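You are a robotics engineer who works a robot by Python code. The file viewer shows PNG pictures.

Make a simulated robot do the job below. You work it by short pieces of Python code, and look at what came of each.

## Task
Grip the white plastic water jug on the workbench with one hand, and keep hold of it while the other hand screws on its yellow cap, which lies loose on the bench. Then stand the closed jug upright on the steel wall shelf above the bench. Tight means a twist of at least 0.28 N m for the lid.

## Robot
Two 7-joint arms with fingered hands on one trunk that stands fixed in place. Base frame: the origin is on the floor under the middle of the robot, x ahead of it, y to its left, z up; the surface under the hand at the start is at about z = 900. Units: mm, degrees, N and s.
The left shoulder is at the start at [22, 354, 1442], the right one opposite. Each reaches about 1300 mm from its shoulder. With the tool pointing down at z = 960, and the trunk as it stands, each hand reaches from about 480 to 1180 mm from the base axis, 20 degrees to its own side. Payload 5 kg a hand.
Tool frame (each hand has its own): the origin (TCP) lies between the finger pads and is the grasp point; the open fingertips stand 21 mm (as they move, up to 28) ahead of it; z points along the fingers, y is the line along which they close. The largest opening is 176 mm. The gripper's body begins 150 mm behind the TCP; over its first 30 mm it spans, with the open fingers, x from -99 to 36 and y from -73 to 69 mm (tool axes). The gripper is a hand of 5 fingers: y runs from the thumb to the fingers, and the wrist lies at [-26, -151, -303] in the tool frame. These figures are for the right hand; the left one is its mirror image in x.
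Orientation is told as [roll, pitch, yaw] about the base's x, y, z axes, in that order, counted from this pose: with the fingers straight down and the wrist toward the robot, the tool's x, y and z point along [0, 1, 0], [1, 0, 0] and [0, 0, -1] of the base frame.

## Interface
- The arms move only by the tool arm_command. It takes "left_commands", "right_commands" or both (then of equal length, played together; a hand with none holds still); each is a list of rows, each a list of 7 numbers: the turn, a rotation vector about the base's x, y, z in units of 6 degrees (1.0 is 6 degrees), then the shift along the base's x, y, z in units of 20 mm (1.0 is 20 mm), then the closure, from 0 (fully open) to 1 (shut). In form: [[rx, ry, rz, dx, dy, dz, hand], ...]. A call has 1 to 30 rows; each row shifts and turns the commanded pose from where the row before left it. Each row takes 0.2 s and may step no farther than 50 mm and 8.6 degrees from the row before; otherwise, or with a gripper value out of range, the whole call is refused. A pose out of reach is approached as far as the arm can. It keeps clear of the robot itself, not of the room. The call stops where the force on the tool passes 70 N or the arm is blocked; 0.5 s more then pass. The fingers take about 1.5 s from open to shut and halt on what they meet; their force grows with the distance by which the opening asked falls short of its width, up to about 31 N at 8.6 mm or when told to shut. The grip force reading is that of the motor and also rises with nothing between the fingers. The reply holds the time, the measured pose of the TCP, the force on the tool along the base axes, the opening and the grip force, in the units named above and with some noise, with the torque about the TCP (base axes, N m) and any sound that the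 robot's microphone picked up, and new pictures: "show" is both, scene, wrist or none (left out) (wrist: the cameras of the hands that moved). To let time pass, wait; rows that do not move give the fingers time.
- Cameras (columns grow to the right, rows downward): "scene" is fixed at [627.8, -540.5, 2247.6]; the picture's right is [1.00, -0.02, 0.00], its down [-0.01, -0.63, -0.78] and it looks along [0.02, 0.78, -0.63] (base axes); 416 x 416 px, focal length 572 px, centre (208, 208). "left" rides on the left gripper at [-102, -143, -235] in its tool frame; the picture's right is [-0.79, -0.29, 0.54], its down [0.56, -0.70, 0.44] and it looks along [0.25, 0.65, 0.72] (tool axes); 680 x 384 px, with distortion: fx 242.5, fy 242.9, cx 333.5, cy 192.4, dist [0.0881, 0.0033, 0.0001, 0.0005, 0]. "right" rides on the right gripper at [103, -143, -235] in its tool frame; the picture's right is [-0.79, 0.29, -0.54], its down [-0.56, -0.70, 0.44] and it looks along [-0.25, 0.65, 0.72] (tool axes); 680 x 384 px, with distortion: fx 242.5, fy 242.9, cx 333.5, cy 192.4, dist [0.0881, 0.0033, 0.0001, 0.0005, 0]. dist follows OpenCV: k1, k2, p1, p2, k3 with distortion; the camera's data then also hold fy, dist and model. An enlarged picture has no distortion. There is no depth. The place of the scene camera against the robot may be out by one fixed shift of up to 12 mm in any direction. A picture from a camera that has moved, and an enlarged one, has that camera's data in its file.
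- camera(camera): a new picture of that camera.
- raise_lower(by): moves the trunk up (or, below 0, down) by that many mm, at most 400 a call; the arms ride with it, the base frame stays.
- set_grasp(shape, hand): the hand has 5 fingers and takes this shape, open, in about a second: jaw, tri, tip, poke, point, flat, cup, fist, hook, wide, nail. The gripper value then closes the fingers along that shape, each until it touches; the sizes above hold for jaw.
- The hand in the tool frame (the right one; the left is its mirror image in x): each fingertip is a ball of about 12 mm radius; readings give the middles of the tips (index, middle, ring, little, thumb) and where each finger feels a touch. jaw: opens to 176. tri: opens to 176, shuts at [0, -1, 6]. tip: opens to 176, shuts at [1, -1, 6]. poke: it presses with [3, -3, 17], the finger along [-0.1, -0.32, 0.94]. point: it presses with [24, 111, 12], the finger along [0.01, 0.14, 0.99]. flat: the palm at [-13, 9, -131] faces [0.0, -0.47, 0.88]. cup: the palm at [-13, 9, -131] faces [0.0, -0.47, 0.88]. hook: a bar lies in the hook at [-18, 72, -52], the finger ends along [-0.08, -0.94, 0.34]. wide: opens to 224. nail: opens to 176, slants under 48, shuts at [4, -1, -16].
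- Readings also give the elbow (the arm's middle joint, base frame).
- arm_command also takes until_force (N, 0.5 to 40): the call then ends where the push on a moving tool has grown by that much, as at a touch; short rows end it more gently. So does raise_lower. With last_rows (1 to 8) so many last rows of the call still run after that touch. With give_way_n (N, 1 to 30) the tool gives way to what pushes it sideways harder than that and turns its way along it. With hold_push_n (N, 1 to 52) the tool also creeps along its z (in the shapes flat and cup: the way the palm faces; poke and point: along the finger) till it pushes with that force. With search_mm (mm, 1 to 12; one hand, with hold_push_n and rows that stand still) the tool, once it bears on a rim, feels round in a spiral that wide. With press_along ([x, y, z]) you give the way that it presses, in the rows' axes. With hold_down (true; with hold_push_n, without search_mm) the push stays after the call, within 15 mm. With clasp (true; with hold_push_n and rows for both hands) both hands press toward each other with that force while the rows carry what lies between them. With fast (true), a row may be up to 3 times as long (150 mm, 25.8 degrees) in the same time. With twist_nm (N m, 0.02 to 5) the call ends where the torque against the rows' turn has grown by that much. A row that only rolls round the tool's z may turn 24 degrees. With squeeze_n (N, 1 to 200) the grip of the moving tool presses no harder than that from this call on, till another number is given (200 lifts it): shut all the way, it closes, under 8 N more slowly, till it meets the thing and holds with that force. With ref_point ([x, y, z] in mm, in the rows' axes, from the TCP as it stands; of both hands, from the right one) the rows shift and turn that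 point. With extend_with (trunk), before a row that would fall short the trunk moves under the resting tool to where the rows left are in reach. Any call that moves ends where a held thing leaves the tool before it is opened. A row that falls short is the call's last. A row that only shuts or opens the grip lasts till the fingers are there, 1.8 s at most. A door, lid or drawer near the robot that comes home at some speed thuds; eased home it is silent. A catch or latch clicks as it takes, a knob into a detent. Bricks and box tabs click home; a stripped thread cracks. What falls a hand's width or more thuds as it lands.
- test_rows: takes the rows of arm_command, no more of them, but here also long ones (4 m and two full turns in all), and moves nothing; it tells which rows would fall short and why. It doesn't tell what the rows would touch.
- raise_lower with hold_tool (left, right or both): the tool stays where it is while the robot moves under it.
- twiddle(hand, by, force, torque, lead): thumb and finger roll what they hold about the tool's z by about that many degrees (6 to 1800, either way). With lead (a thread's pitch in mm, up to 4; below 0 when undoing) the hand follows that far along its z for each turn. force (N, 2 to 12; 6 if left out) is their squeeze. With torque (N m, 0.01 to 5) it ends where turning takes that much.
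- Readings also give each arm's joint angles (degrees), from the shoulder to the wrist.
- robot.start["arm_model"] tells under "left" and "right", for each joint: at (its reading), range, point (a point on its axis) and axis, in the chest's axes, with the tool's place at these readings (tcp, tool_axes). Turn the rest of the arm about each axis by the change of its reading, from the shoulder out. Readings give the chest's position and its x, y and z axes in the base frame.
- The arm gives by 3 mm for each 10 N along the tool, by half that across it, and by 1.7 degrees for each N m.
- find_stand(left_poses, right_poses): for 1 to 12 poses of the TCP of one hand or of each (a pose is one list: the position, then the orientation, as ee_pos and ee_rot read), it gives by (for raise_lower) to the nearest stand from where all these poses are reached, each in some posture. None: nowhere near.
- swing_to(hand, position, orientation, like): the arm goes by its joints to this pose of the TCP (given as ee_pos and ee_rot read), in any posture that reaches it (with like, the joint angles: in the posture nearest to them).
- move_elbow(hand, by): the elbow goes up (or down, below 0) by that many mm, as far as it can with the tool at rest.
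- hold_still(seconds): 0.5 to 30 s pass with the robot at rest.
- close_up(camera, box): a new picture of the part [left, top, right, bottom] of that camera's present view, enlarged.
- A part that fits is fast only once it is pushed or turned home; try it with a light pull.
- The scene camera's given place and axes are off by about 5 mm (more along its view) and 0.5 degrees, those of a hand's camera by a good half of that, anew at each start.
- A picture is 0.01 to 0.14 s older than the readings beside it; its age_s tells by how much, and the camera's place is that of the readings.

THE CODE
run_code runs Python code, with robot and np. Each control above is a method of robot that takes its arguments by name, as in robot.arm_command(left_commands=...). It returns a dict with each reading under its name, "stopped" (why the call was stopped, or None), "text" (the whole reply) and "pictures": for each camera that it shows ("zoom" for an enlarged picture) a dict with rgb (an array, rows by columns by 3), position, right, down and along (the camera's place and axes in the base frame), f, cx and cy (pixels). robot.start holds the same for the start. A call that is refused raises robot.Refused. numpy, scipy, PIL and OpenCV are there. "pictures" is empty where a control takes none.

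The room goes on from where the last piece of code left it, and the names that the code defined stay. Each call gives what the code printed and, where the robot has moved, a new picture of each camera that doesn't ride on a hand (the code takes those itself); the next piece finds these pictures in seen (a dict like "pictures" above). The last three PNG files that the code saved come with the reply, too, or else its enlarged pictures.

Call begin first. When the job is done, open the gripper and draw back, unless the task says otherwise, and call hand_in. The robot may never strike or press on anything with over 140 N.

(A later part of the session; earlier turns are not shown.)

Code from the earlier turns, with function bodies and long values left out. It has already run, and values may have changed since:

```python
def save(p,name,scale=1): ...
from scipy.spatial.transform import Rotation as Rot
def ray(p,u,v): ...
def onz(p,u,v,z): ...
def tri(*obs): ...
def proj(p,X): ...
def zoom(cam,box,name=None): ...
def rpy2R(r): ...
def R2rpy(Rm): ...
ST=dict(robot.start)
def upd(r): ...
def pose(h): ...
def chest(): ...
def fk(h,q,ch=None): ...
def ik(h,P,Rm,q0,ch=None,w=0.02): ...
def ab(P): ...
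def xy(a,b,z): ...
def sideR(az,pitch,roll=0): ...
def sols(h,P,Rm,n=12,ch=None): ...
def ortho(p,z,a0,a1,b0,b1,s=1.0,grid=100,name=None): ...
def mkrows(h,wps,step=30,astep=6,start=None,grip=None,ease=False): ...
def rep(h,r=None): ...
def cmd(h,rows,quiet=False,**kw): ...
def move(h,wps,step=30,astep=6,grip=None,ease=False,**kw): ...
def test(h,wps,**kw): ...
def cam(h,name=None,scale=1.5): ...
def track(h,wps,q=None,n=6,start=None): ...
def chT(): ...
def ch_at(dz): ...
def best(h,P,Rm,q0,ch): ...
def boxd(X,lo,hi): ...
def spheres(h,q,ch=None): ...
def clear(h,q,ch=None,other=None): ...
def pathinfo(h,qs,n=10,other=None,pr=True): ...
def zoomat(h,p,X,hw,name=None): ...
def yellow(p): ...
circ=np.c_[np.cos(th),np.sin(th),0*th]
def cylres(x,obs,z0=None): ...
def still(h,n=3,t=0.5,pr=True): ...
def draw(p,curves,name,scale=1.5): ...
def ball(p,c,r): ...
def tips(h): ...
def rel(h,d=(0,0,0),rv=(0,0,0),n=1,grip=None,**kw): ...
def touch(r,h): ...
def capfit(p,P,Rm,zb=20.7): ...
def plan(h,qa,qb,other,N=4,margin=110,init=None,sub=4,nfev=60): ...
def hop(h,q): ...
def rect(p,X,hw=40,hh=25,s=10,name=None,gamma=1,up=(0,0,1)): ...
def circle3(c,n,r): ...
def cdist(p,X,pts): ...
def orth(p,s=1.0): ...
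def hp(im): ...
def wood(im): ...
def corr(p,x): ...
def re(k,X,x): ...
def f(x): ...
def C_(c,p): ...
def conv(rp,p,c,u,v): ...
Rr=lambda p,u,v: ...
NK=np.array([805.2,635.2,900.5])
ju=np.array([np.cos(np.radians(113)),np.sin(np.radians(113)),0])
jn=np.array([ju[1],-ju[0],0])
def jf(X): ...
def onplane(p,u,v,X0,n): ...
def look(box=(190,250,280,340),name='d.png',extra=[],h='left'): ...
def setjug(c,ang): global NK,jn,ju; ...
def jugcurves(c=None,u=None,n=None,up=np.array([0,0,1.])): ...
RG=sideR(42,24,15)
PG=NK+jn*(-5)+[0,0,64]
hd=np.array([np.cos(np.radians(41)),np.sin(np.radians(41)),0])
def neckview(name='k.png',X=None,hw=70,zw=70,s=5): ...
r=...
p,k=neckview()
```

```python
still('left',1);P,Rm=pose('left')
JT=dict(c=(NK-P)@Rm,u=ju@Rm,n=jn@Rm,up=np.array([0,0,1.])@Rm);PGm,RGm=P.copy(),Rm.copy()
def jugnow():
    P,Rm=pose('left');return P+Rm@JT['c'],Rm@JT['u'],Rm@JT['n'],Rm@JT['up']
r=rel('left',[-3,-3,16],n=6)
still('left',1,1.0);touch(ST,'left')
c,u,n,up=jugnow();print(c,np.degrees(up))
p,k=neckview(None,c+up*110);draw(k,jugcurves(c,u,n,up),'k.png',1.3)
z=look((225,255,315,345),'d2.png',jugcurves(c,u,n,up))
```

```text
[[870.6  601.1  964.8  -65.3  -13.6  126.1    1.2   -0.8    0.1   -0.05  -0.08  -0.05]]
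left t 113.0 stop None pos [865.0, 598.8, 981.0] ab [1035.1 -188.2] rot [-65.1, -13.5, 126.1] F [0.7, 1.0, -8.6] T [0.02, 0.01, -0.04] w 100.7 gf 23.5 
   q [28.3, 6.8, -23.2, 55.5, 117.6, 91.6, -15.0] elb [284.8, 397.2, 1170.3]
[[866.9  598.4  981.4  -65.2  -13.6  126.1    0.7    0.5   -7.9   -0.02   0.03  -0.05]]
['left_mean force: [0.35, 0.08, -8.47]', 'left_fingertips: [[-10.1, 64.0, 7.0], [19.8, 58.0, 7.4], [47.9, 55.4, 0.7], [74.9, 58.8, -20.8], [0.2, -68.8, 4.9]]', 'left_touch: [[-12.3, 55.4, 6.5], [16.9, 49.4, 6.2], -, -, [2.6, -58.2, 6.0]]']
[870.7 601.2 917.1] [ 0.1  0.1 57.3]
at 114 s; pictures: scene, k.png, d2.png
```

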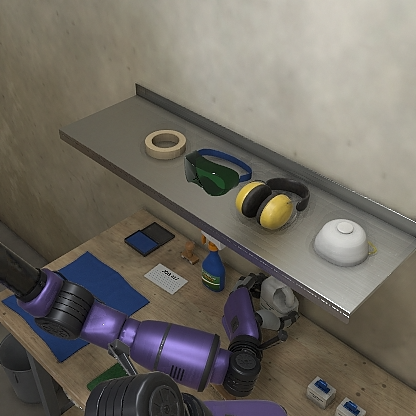

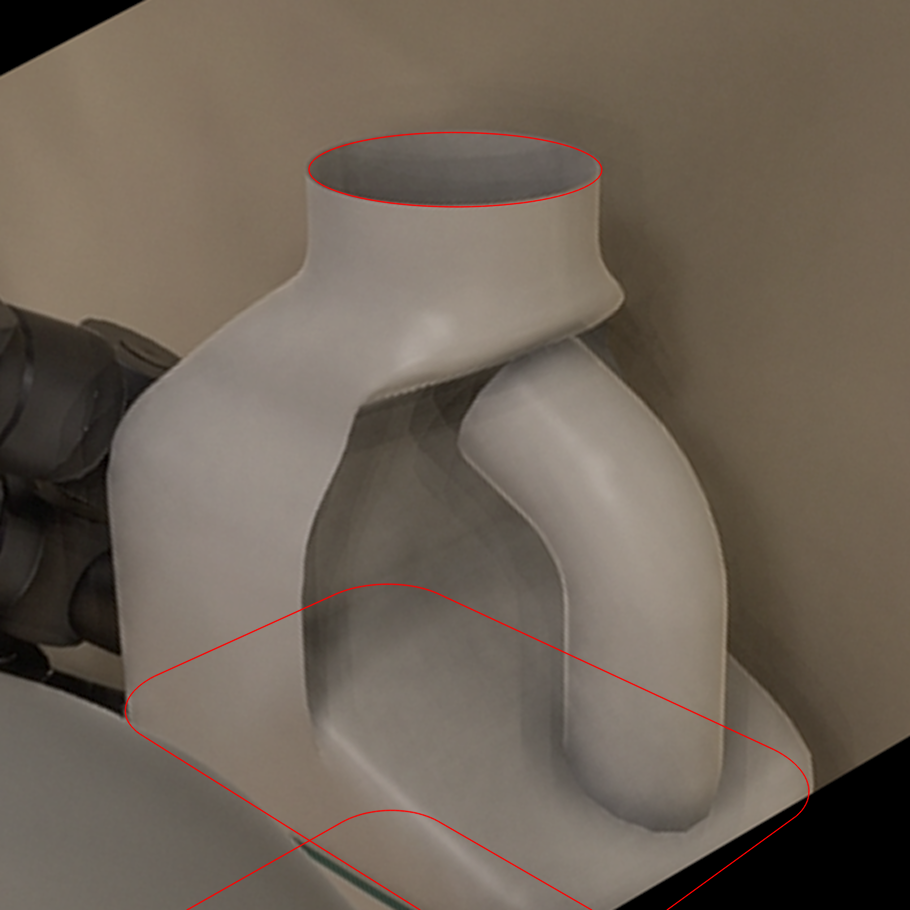

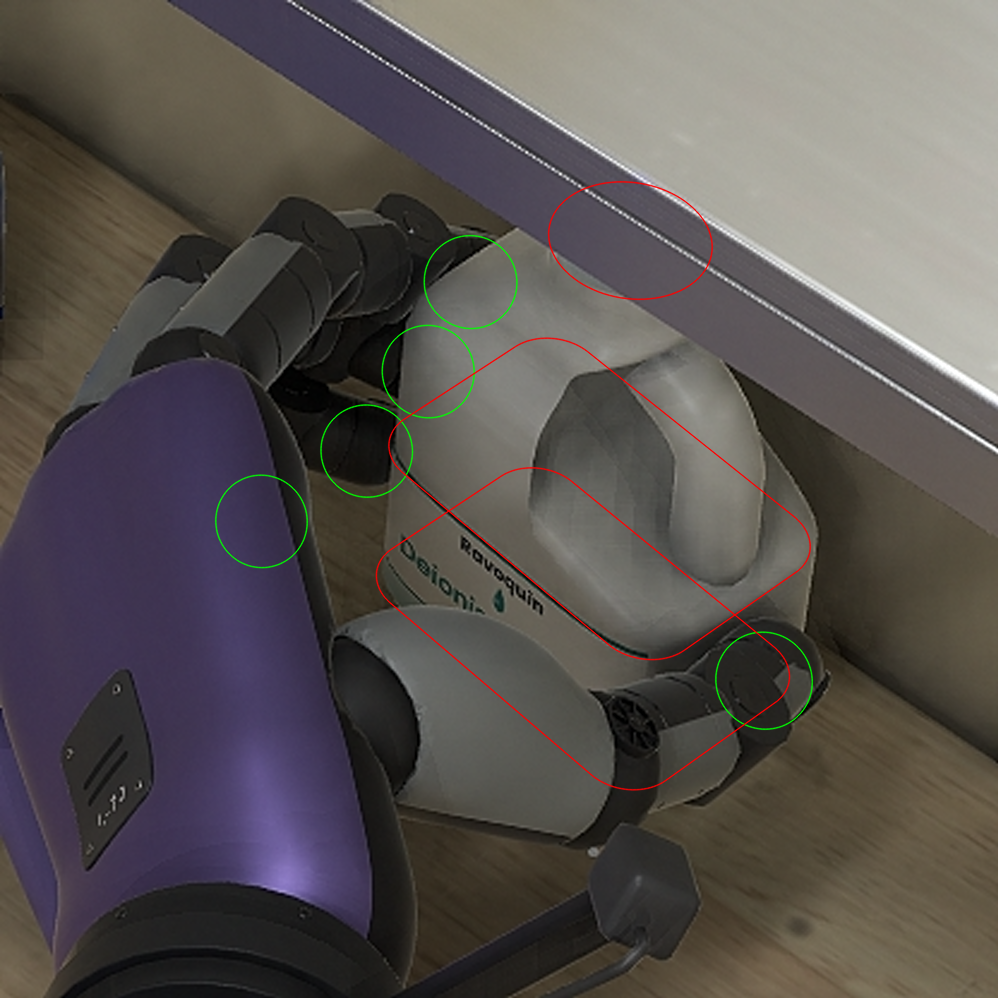

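```python
def Rz(d): return Rot.from_euler('z',d,degrees=True).as_matrix()
def lpose(c,dyaw):
    Rm=Rz(dyaw)@RGm;return np.array(c,float)-Rm@JT['c'],Rm
SP=xy(655,-172,900.5);DY=-27
wps=[lpose(xy(990,-190,960),-3),lpose(SP+[0,0,60],DY),lpose(SP,DY)]
test('left',wps)
for y0,y1 in[(75,0)]:
    test('right',[(SP+[60,-150,330],rpy2R([0,0,40])),(SP+[0,0,220],rpy2R([0,0,y0])),(SP+[0,0,160],None),(None,rpy2R([0,0,y1]))],astep=15)
r=move('left',wps[:1],step=12,astep=3,ease=True)
r=move('left',wps[1:2],step=18,astep=3,ease=True);touch(r,'left')
c,u,n,up=jugnow();print(c,ab(c),np.degrees(up))
p,k=neckview(None,c+up*110);draw(k,jugcurves(c,u,n,up),'k.png',1.3)
```

```text
4 every row is in reach
left fingertips at the last pose, as now bent (base frame): [[581.0, 403.0, 985.0], [569.0, 401.0, 957.0], [552.0, 401.0, 934.0], [520.0, 403.0, 921.0], [596.0, 276.0, 946.0]]
12 right hand would fall short: row 4, 5, 6, 7, 8, 9, 10, 11, 12 (row 4: the arm would meet the other arm; short by 11.0 mm and 2.0 degrees; the last pose is in reach with the trunk moved by -150.0 mm; with extend_with the robot looks for a place from which the rows are in reach)
right fingertips at the last pose, as now bent (base frame): [[617.0, 356.0, 1056.0], [617.0, 326.0, 1055.0], [577.0, 297.0, 1177.0], [576.0, 276.0, 1186.0], [553.0, 342.0, 1058.0]]
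left t 116.3 stop None pos [830.3, 563.4, 1021.8] ab [ 985.5 -188.7] rot [-65.2, -13.6, 123.3] F [0.4, 0.4, -8.6] T [0.02, 0.06, -0.01] w 100.8 gf 23.7 
   q [21.8, 8.8, -25.1, 72.0, 117.1, 95.8, -22.9] elb [237.2, 413.3, 1143.9]
left t 123.2 stop None pos [580.5, 341.8, 1026.5] ab [ 652.2 -168.8] rot [-65.6, -13.4, 98.9] F [0.0, 0.6, -7.7] T [0.05, -0.02, -0.01] w 100.8 gf 24.0 
   q [-7.4, 15.0, -43.8, 109.1, 105.0, 97.4, -27.2] elb [-15.0, 458.8, 1106.9]
['left_fingertips: [[-10.1, 64.0, 7.0], [19.8, 58.0, 7.4], [47.9, 55.4, 0.7], [74.9, 58.8, -20.8], [0.2, -68.0, 4.4]]', 'left_touch: [[-11.9, 54.8, 7.1], [15.4, 48.9, 7.5], -, -, [2.9, -58.4, 6.5]]', "left joints allow a turn about the tool's z of: [180.0, -110.0]"]
[585.7 342.4 962.2] [ 656.2 -172.   962.2] [-0.3  0.2 57.3]
at 123 s; pictures: scene, k.png
```

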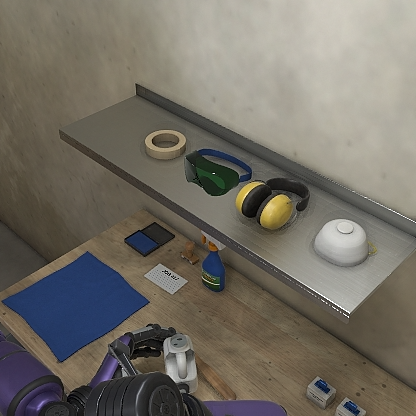

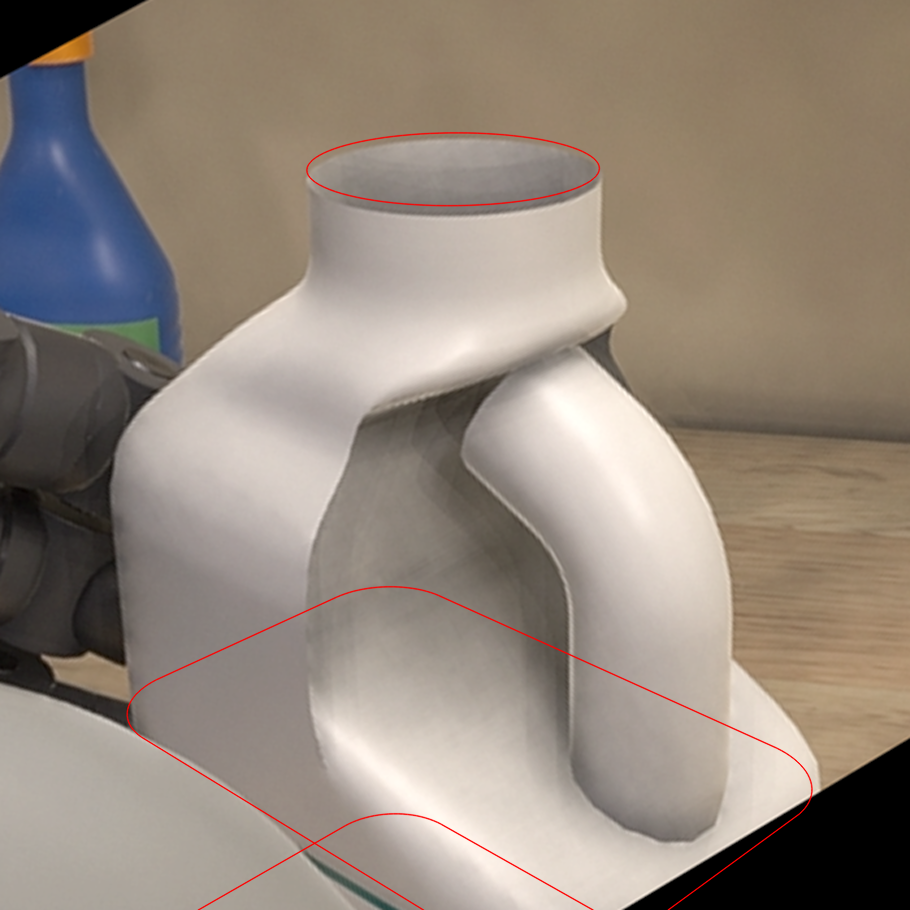

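```python
r=move('left',[lpose(SP+[0,0,12],DY)],step=8,ease=True)
z=look((130,316,230,416),'d1.png',jugcurves(*jugnow()))
r=rel('left',[0,0,-16],n=16,until_force=4)
m=still('left',1,1.0);touch(ST,'left');print(jugnow()[0])
```

```text
left t 126.0 stop None pos [579.6, 339.9, 977.0] ab [ 650.2 -169.5] rot [-65.0, -13.6, 99.2] F [0.6, 0.6, -8.6] T [-0.01, 0.03, -0.01] w 100.7 gf 24.3 
   q [-7.3, 13.7, -43.7, 102.5, 105.3, 96.2, -22.1] elb [-18.7, 447.1, 1105.8]
left t 129.7 stop stopped in row 16 (left hand): the force on the tool changed by as much as was asked; the commanded pose now lies on the row's line, as far along as the tool got pos [578.3, 339.7, 964.5] ab [ 649.1 -168.7] rot [-64.9, -13.6, 99.1] F [-0.4, -0.1, -7.4] T [0.01, 0.08, 0.0] w 100.5 gf 23.3 
   q [-7.0, 13.9, -44.2, 100.9, 105.7, 96.2, -20.7] elb [-15.5, 446.2, 1100.9]
[[578.8  339.7  965.   -65.   -13.5   99.2    0.    -0.5   -7.3   -0.1    0.03   0.  ]]
['left_mean force: [0.02, -0.31, -7.24]', 'left_fingertips: [[-10.1, 64.0, 7.0], [19.6, 58.5, 6.4], [47.9, 55.4, 0.7], [74.9, 58.8, -20.8], [0.9, -67.2, 5.4]]', 'left_touch: [[-12.6, 54.7, 6.8], [16.0, 48.0, 7.2], -, -, [3.1, -58.0, 6.3]]']
[583.3 340.4 900.7]
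at 131 s; pictures: scene, d1.png
```

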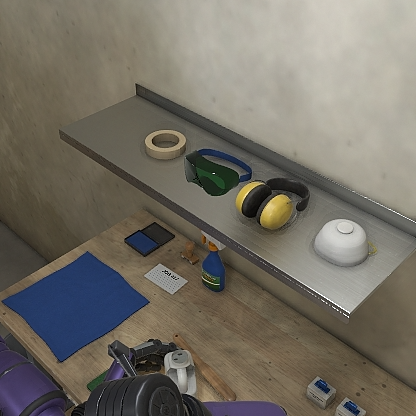

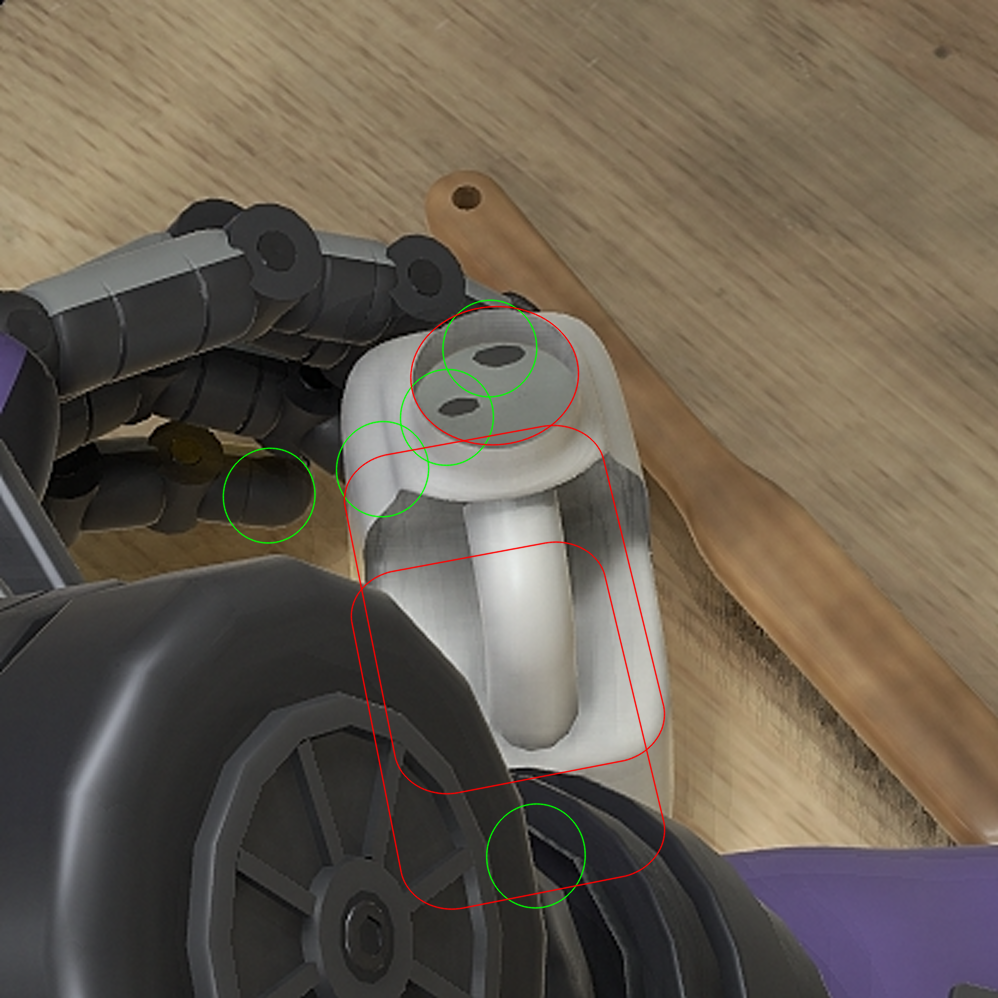

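```python
r=rel('left',[0,0,-2.0],n=3)
m=still('left',1,1.0)
c,u,n,up=jugnow();p,k=neckview(None,c+up*110);draw(k,jugcurves(c,u,n,up),'k.png',1.3)
NC=np.r_[c[:2],1055.7]
for y0,y1 in[(80,-10),(70,0),(60,10)]:
    test('right',[(NC+[60,-150,170],rpy2R([0,0,40])),(NC+[0,0,70],rpy2R([0,0,y0])),(NC+[0,0,5],None),(None,rpy2R([0,0,y1]))],astep=10,step=400)
```

```text
left t 131.4 stop None pos [578.4, 339.7, 964.2] ab [ 649.2 -168.8] rot [-65.1, -13.5, 99.2] F [0.8, 2.1, -0.9] T [0.05, 0.01, -0.02] w 100.3 gf 24.3 
   q [-7.0, 13.8, -44.1, 100.7, 105.6, 96.1, -20.4] elb [-13.5, 448.6, 1104.6]
[[578.2  339.5  964.   -65.1  -13.6   99.2    1.4    1.3    0.     0.02   0.03  -0.06]]
17 right hand would fall short: row 17 (row 17: the arm would meet the robot's body; short by 0.0 mm and 5.0 degrees; the last pose is in reach with the trunk moved by -200.0 mm; with extend_with the robot looks for a place from which the rows are in reach)
right fingertips at the last pose, as now bent (base frame): [[616.0, 351.0, 1057.0], [612.0, 320.0, 1056.0], [567.0, 300.0, 1178.0], [563.0, 279.0, 1187.0], [550.0, 347.0, 1058.0]]
15 every row is in reach
right fingertips at the last pose, as now bent (base frame): [[614.0, 356.0, 1057.0], [615.0, 325.0, 1056.0], [575.0, 298.0, 1178.0], [574.0, 277.0, 1187.0], [550.0, 342.0, 1058.0]]
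11 every row is in reach
right fingertips at the last pose, as now bent (base frame): [[611.0, 362.0, 1057.0], [617.0, 331.0, 1056.0], [583.0, 297.0, 1178.0], [585.0, 276.0, 1187.0], [550.0, 336.0, 1058.0]]
at 132 s; pictures: scene, k.png
```

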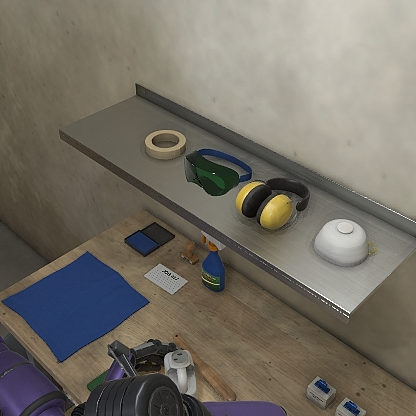

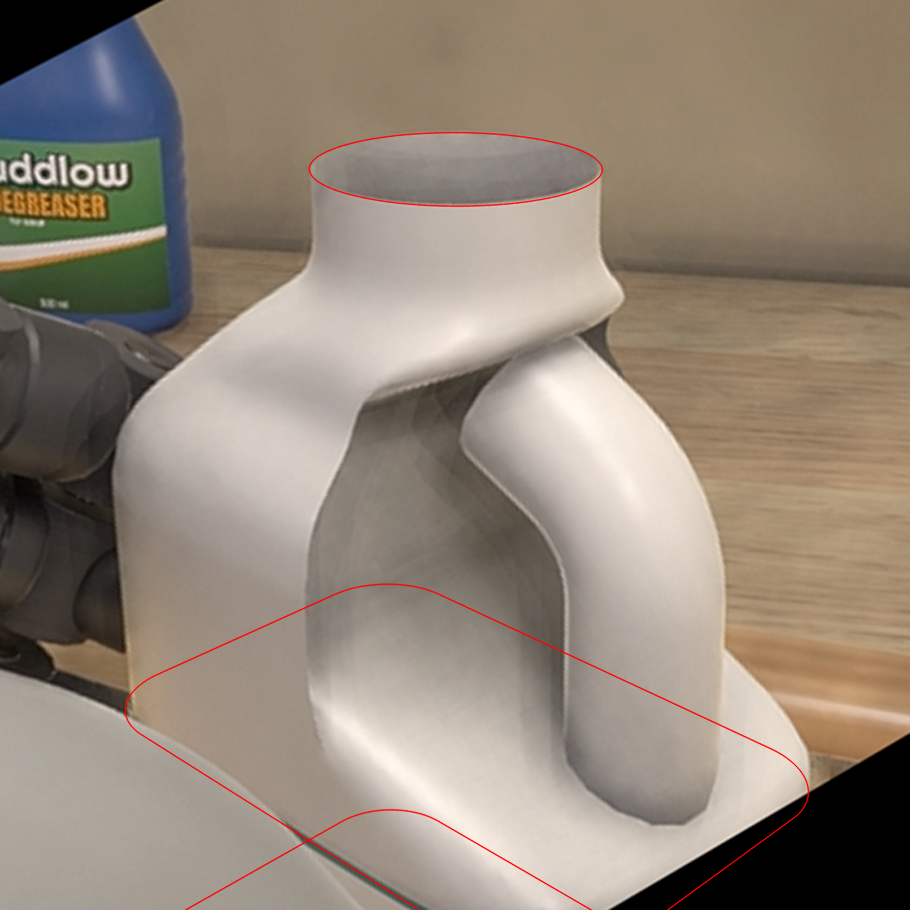

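```python
r=move('right',[(NC+[60,-170,190],rpy2R([0,0,40]))],step=25,astep=5)
r=move('right',[(NC+[0,0,75],rpy2R([0,0,76]))],step=18,astep=5);touch(r,'right')
still('right',1)
Rv=cam('right','rv.png');zr1=C_('r',zoomat('right',Rv,NC+[0,0,25],50,'zr1.png'))
Lv=cam('left','lv.png')
```

```text
right t 135.9 stop None pos [642.7, 170.7, 1245.6] ab [ 575.2 -333.8] rot [-0.1, 0.1, 39.6] F [0.1, 0.4, 0.1] T [-0.07, 0.01, -0.01] w 40.8 gf 12.1 
   q [81.9, 10.2, -85.9, 104.3, -128.3, 73.2, -122.9] elb [515.0, -408.7, 1522.9]
right t 139.0 stop None pos [582.5, 342.5, 1133.1] ab [ 654.1 -169.7] rot [0.2, 0.0, 76.4] F [0.0, 0.6, -0.5] T [-0.01, 0.01, 0.02] w 40.8 gf 11.5 
   q [75.9, -5.5, -91.6, 81.7, -113.3, 51.5, -165.5] elb [499.9, -270.7, 1466.6]
['right_fingertips: [[14.9, 30.5, 5.9], [-16.1, 31.9, 7.0], [-44.2, -7.8, -114.9], [-65.2, -8.5, -124.3], [0.0, -33.3, 5.0]]', 'right_touch: [[10.4, 22.0, 6.1], [-11.5, 22.5, 6.3], -, -, [-0.2, -20.7, 3.7]]', "right joints allow a turn about the tool's z of: [80.0, 0.0]"]
[[ 582.3   342.7  1133.2     0.1    -0.2    76.2    -0.6     0.2     0.1     0.01   -0.01    0.04]]
at 140 s; pictures: scene, rv.png, zr1.png, lv.png
```

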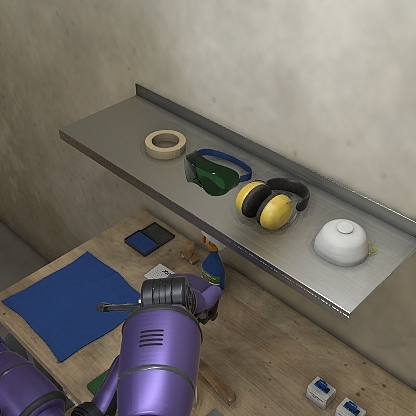

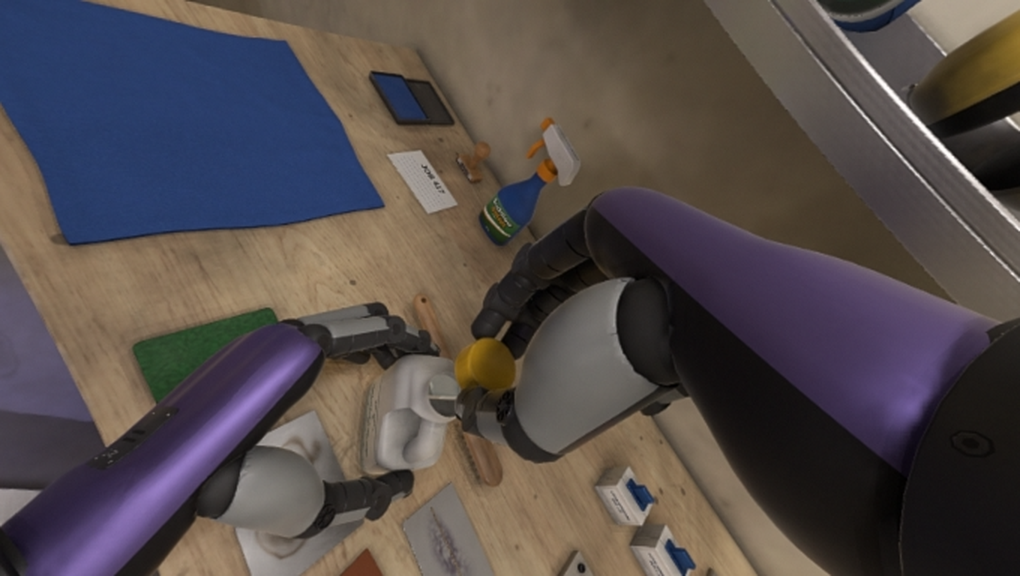

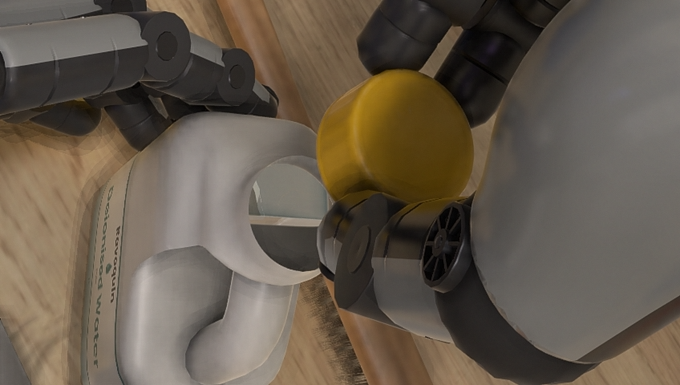

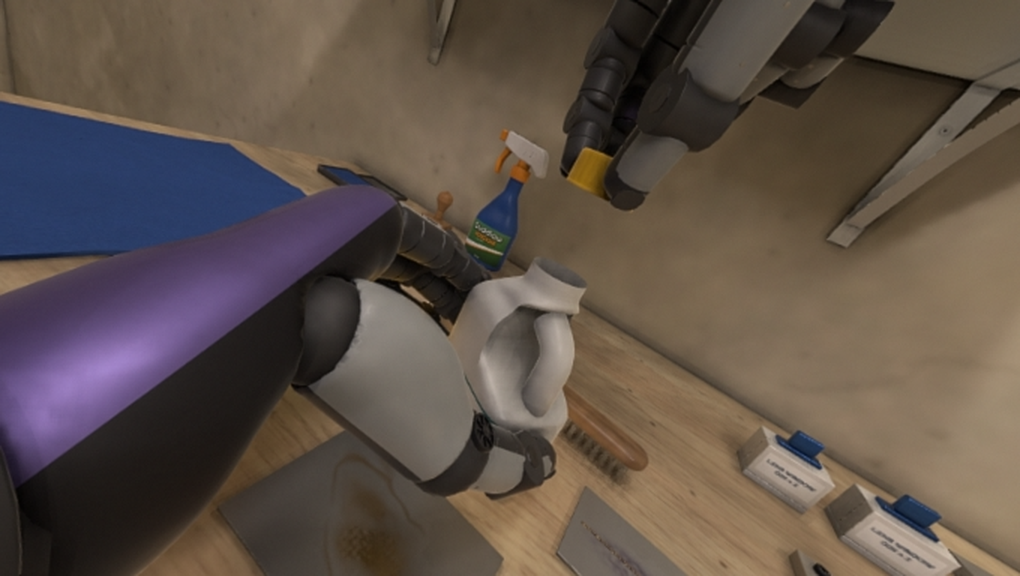

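```python
CAP=np.array([0,0.,20.7])
def capcurves():
    P,Rm=pose('right');return [((circ*r_+CAP+[0,0,-dz])@Rm.T+P,(0,255,255)) for r_,dz in((23.8,0.8),(22.8,21.5))]
def neckcurve(): return [(NC+circ*21,(255,0,0))]
zl1=C_('l',zoomat('left',Lv,NC+[0,0,35],58))
kl=rect(zl1,NC+[0,0,35],50,55,9,gamma=.8);draw(kl,capcurves()+neckcurve(),'kl.png',1)
P,Rm=pose('right')
kr=rect(zr1,NC+[0,0,35],45,55,9,gamma=.75);draw(kr,capcurves()+neckcurve(),'kr.png',1)
print(NC,P+Rm@CAP,kl['right'],kr['right'],kr['down'],kl['f']/9,kr['f']/9)
```

```text
[ 582.8  340.3 1055.7] [ 582.3  342.8 1112.5] [ 0.8 -0.6  0. ] [ 0.6 -0.8  0. ] [-0.6 -0.6 -0.5] 255.56375153539244 333.2423214104472
at 140 s; pictures: kl.png, kr.png
```

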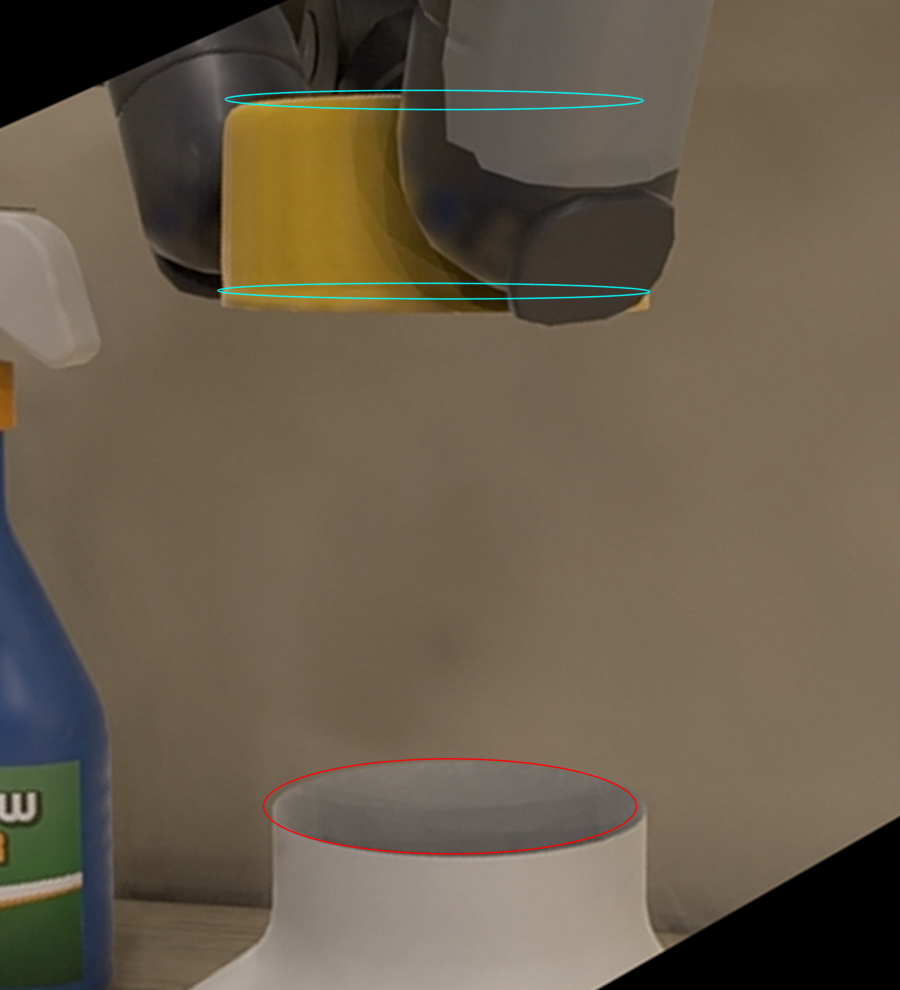

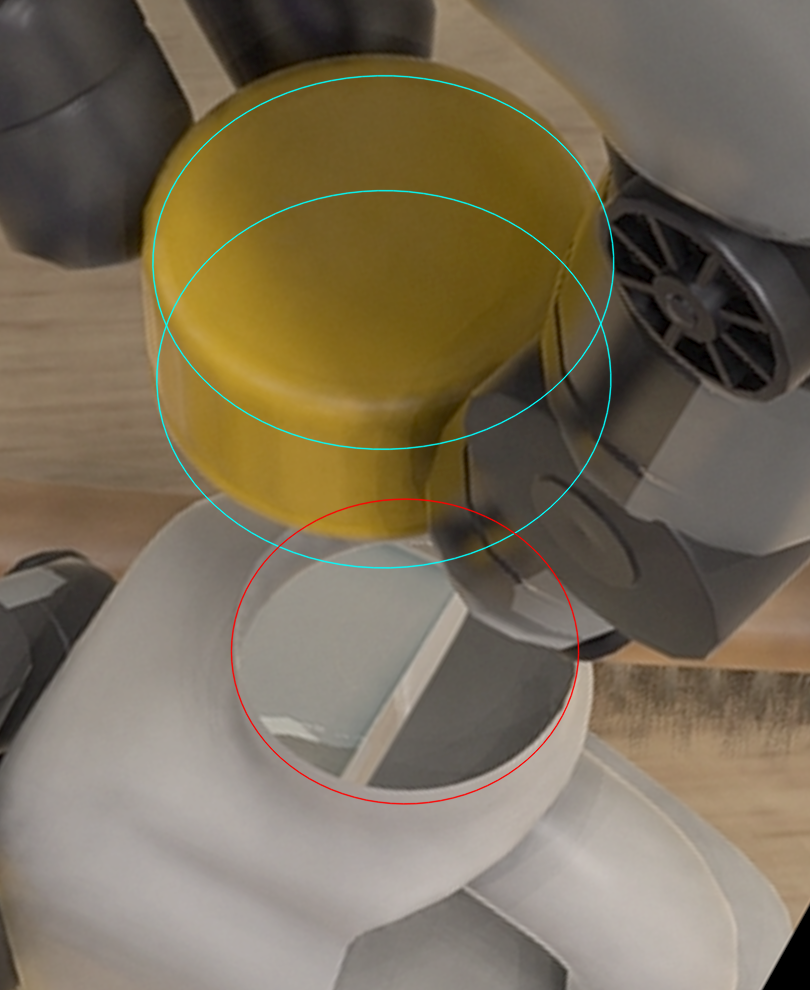

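```python
CAP=np.array([-0.3,2.2,22.5]);NC=np.array([583.2,339.6,1055.6])
def rposes(z,yaw): Rm=rpy2R([0,0,yaw]);return NC+[0,0,z]-Rm@CAP,Rm
r=move('right',[rposes(22,76)],step=8)
still('right',1)
def both(zc=15):
    Lv=cam('left');Rv=cam('right')
    zl1=C_('l',zoomat('left',Lv,NC+[0,0,zc],42));zr1=C_('r',zoomat('right',Rv,NC+[0,0,zc],42))
    kl=rect(zl1,NC+[0,0,zc],45,38,10,gamma=.8);draw(kl,capcurves()+neckcurve(),'kl.png',1)
    kr=rect(zr1,NC+[0,0,zc],45,45,10,gamma=.75);draw(kr,capcurves()+neckcurve(),'kr.png',1)
    P,Rm=pose('right');print('cap bottom - neck top',P+Rm@CAP-NC);return kl,kr
r=move('right',[rposes(7,76)],step=4)
still('right',1)
kl,kr=both()
```

```text
right t 141.0 stop None pos [581.9, 336.5, 1098.7] ab [ 649.4 -173.5] rot [-0.2, -0.3, 76.0] F [0.3, 0.0, -0.6] T [-0.01, -0.07, -0.04] w 40.8 gf 12.1 
   q [73.9, -5.0, -93.3, 81.5, -115.9, 49.6, -164.6] elb [493.0, -274.5, 1452.9]
[[ 581.7   336.6  1098.6    -0.3    -0.3    76.      0.2     0.5     0.3     0.01    0.     -0.02]]
right t 142.5 stop None pos [583.2, 337.2, 1084.1] ab [ 650.8 -173.9] rot [0.2, 0.4, 75.9] F [-0.5, -0.2, -0.2] T [-0.03, 0.07, 0.0] w 40.8 gf 12.1 
   q [73.3, -5.5, -93.8, 79.8, -115.1, 49.2, -165.8] elb [491.9, -268.1, 1445.3]
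[[ 583.1   337.2  1084.4     0.2     0.3    75.9     0.2     0.3    -0.1     0.02    0.03    0.  ]]
cap bottom - neck top [ 0.6 -0.4  6.3]
at 143 s; pictures: scene, kl.png, kr.png
```

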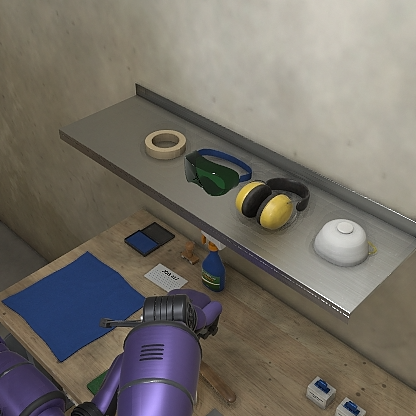

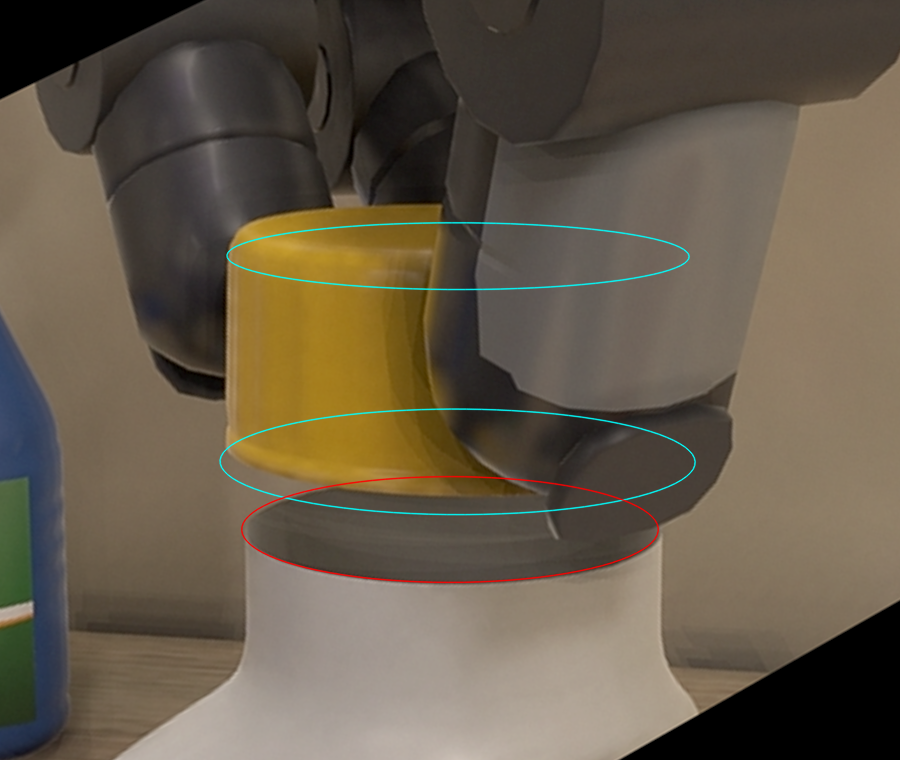

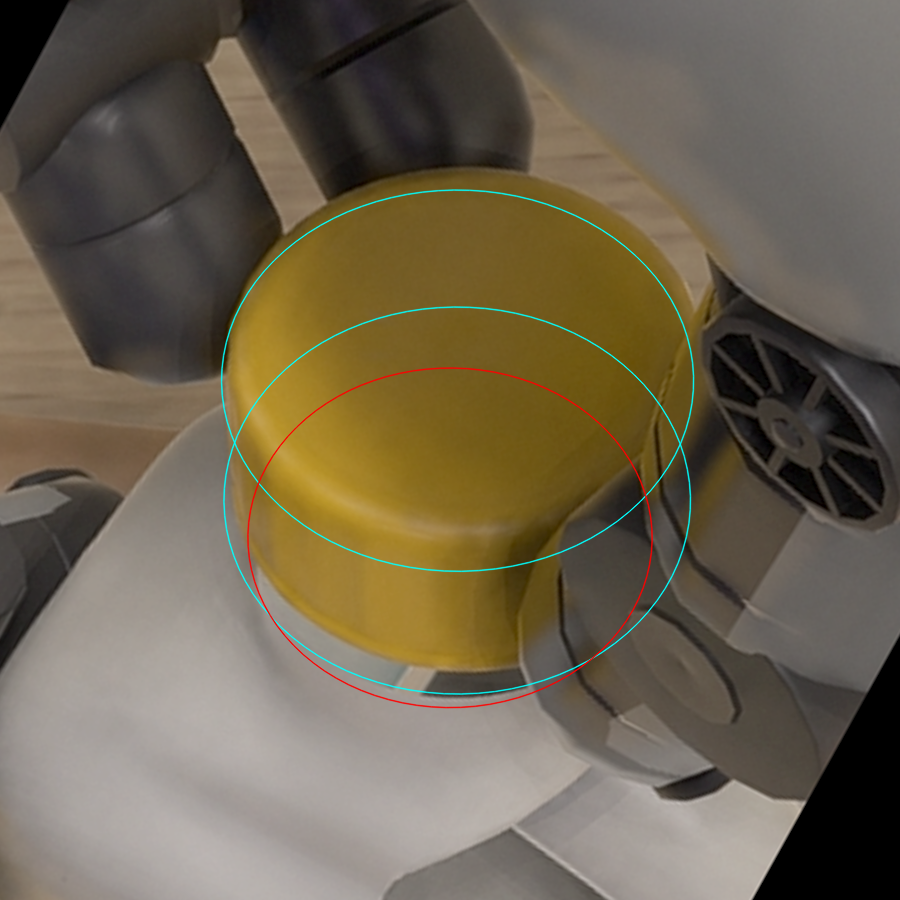

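```python
r=rel('right',[-0.8,0.55,-3],n=3)
r=rel('right',[0,0,-22],n=22,until_force=3);touch(r,'right');rep('left')
still('right',1)
CAP=np.array([-0.3,2.2,20.5])
kl,kr=both(5)
```

```text
right t 144.0 stop None pos [583.1, 337.7, 1081.5] ab [ 651.1 -173.5] rot [0.2, 0.5, 75.9] F [-0.6, 0.2, -0.5] T [-0.03, 0.02, 0.02] w 41.0 gf 11.7 
   q [73.1, -5.6, -94.0, 79.6, -115.3, 48.9, -165.7] elb [490.9, -270.9, 1445.0]
right t 146.4 stop stopped in row 9 (right hand): the force on the tool changed by as much as was asked; the commanded pose now lies on the row's line, as far along as the tool got pos [582.4, 337.7, 1075.2] ab [ 650.6 -173. ] rot [0.2, 0.2, 75.8] F [-0.3, 0.3, -1.2] T [0.05, -0.02, -0.01] w 40.1 gf 12.1 
   q [71.7, -5.6, -93.7, 79.4, -116.6, 48.9, -166.0] elb [487.3, -266.1, 1436.0]
['right_fingertips: [[14.9, 30.5, 5.9], [-15.4, 31.1, 5.7], [-44.2, -7.8, -114.9], [-65.2, -8.5, -124.3], [0.9, -32.2, 5.2]]', 'right_touch: [[10.5, 22.2, 6.3], [-11.2, 22.4, 6.9], -, -, [-0.1, -21.7, 3.9]]', "right joints allow a turn about the tool's z of: [80.0, 0.0]"]
left t 146.4 stop stopped in row 9 (right hand): the force on the tool changed by as much as was asked; the commanded pose now lies on the row's line, as far along as the tool got pos [578.2, 340.4, 965.6] ab [ 649.5 -168.1] rot [-65.0, -12.6, 99.3] F [-1.3, -1.0, -1.7] T [-0.24, -0.03, 0.0] w 100.2 gf 23.8 
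   q [-7.2, 13.7, -43.9, 101.3, 106.1, 96.0, -20.2] elb [-15.3, 446.0, 1103.1]
[[ 582.3   338.1  1074.9     0.1     0.3    75.9    -0.7    -0.2    -0.4     0.01   -0.01    0.03]]
cap bottom - neck top [-0.1  0.5 -1.2]
at 147 s; pictures: scene, kl.png, kr.png
```

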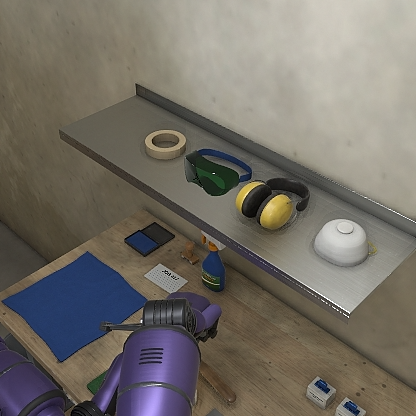

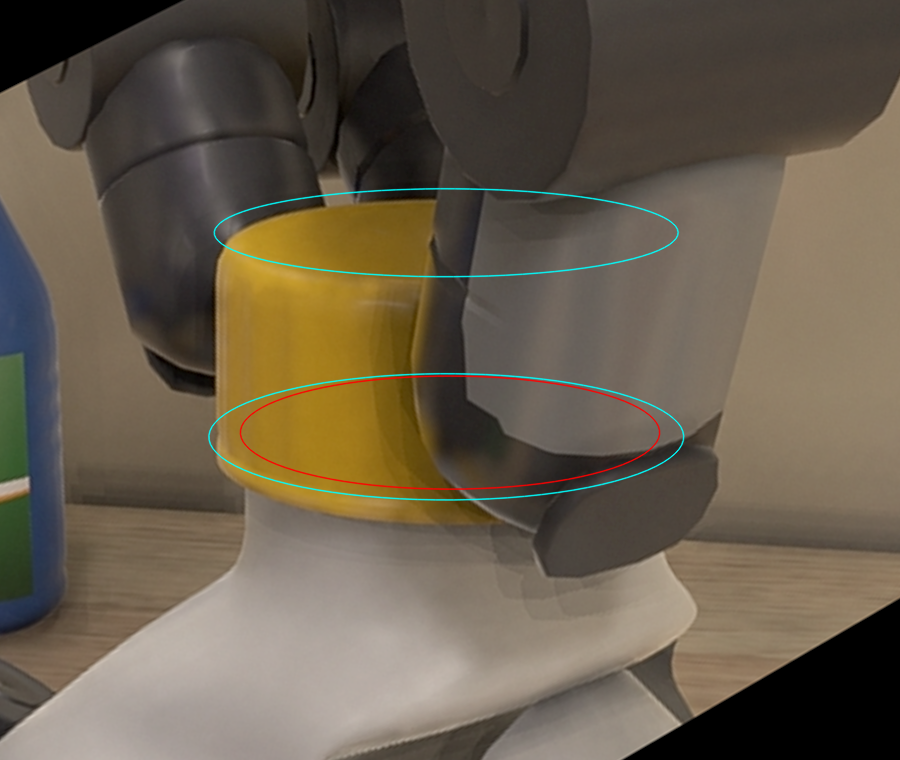

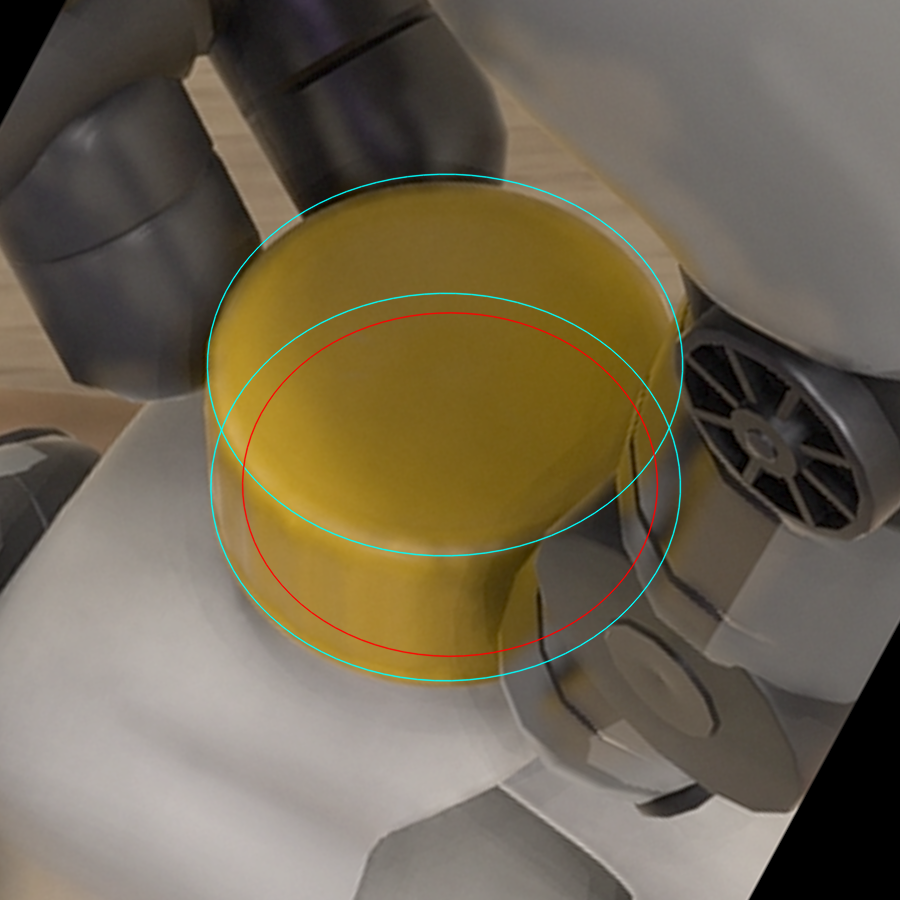

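```python
r=rel('right',n=8,hold_push_n=5);touch(r,'right');rep('left');print(r['text'].split('\n')[-3:])
kl,kr=both(5)
```

```text
right t 148.6 stop None pos [581.6, 339.2, 1073.3] ab [ 651.1 -171.4] rot [0.1, 0.2, 76.0] F [-0.6, -0.9, 6.2] T [0.05, -0.02, 0.01] w 41.6 gf 11.7 
   q [71.6, -5.7, -93.7, 79.2, -116.5, 48.8, -166.3] elb [488.5, -268.3, 1436.4]
['right_mean force: [-0.61, -0.7, 4.13]', 'right_fingertips: [[13.7, 31.2, 6.8], [-15.4, 31.1, 5.7], [-44.2, -7.8, -114.9], [-65.2, -8.5, -124.3], [0.9, -32.2, 5.2]]', 'right_touch: [[10.1, 21.2, 6.3], [-11.3, 21.0, 4.7], -, -, [0.0, -21.8, 4.0]]', "right joints allow a turn about the tool's z of: [80.0, 0.0]"]
left t 148.6 stop None pos [578.2, 340.7, 965.1] ab [ 649.8 -167.9] rot [-64.9, -12.7, 99.3] F [-1.1, 1.0, -4.7] T [-0.24, 0.0, -0.06] w 100.2 gf 23.9 
   q [-7.2, 13.8, -43.9, 101.3, 106.1, 95.9, -20.2] elb [-13.5, 446.7, 1104.8]
['trunk travel left (down, up): [-752.0, 49.0]', 'chest position: [22.3, 0.3, 1593.7]', 'chest axes: [[0.9999, 0.0, -0.0146], [0.0, 1.0, -0.0001], [0.0146, 0.0001, 0.9999]]']
cap bottom - neck top [-0.8  1.6 -2.8]
at 149 s; pictures: scene, kl.png, kr.png
```

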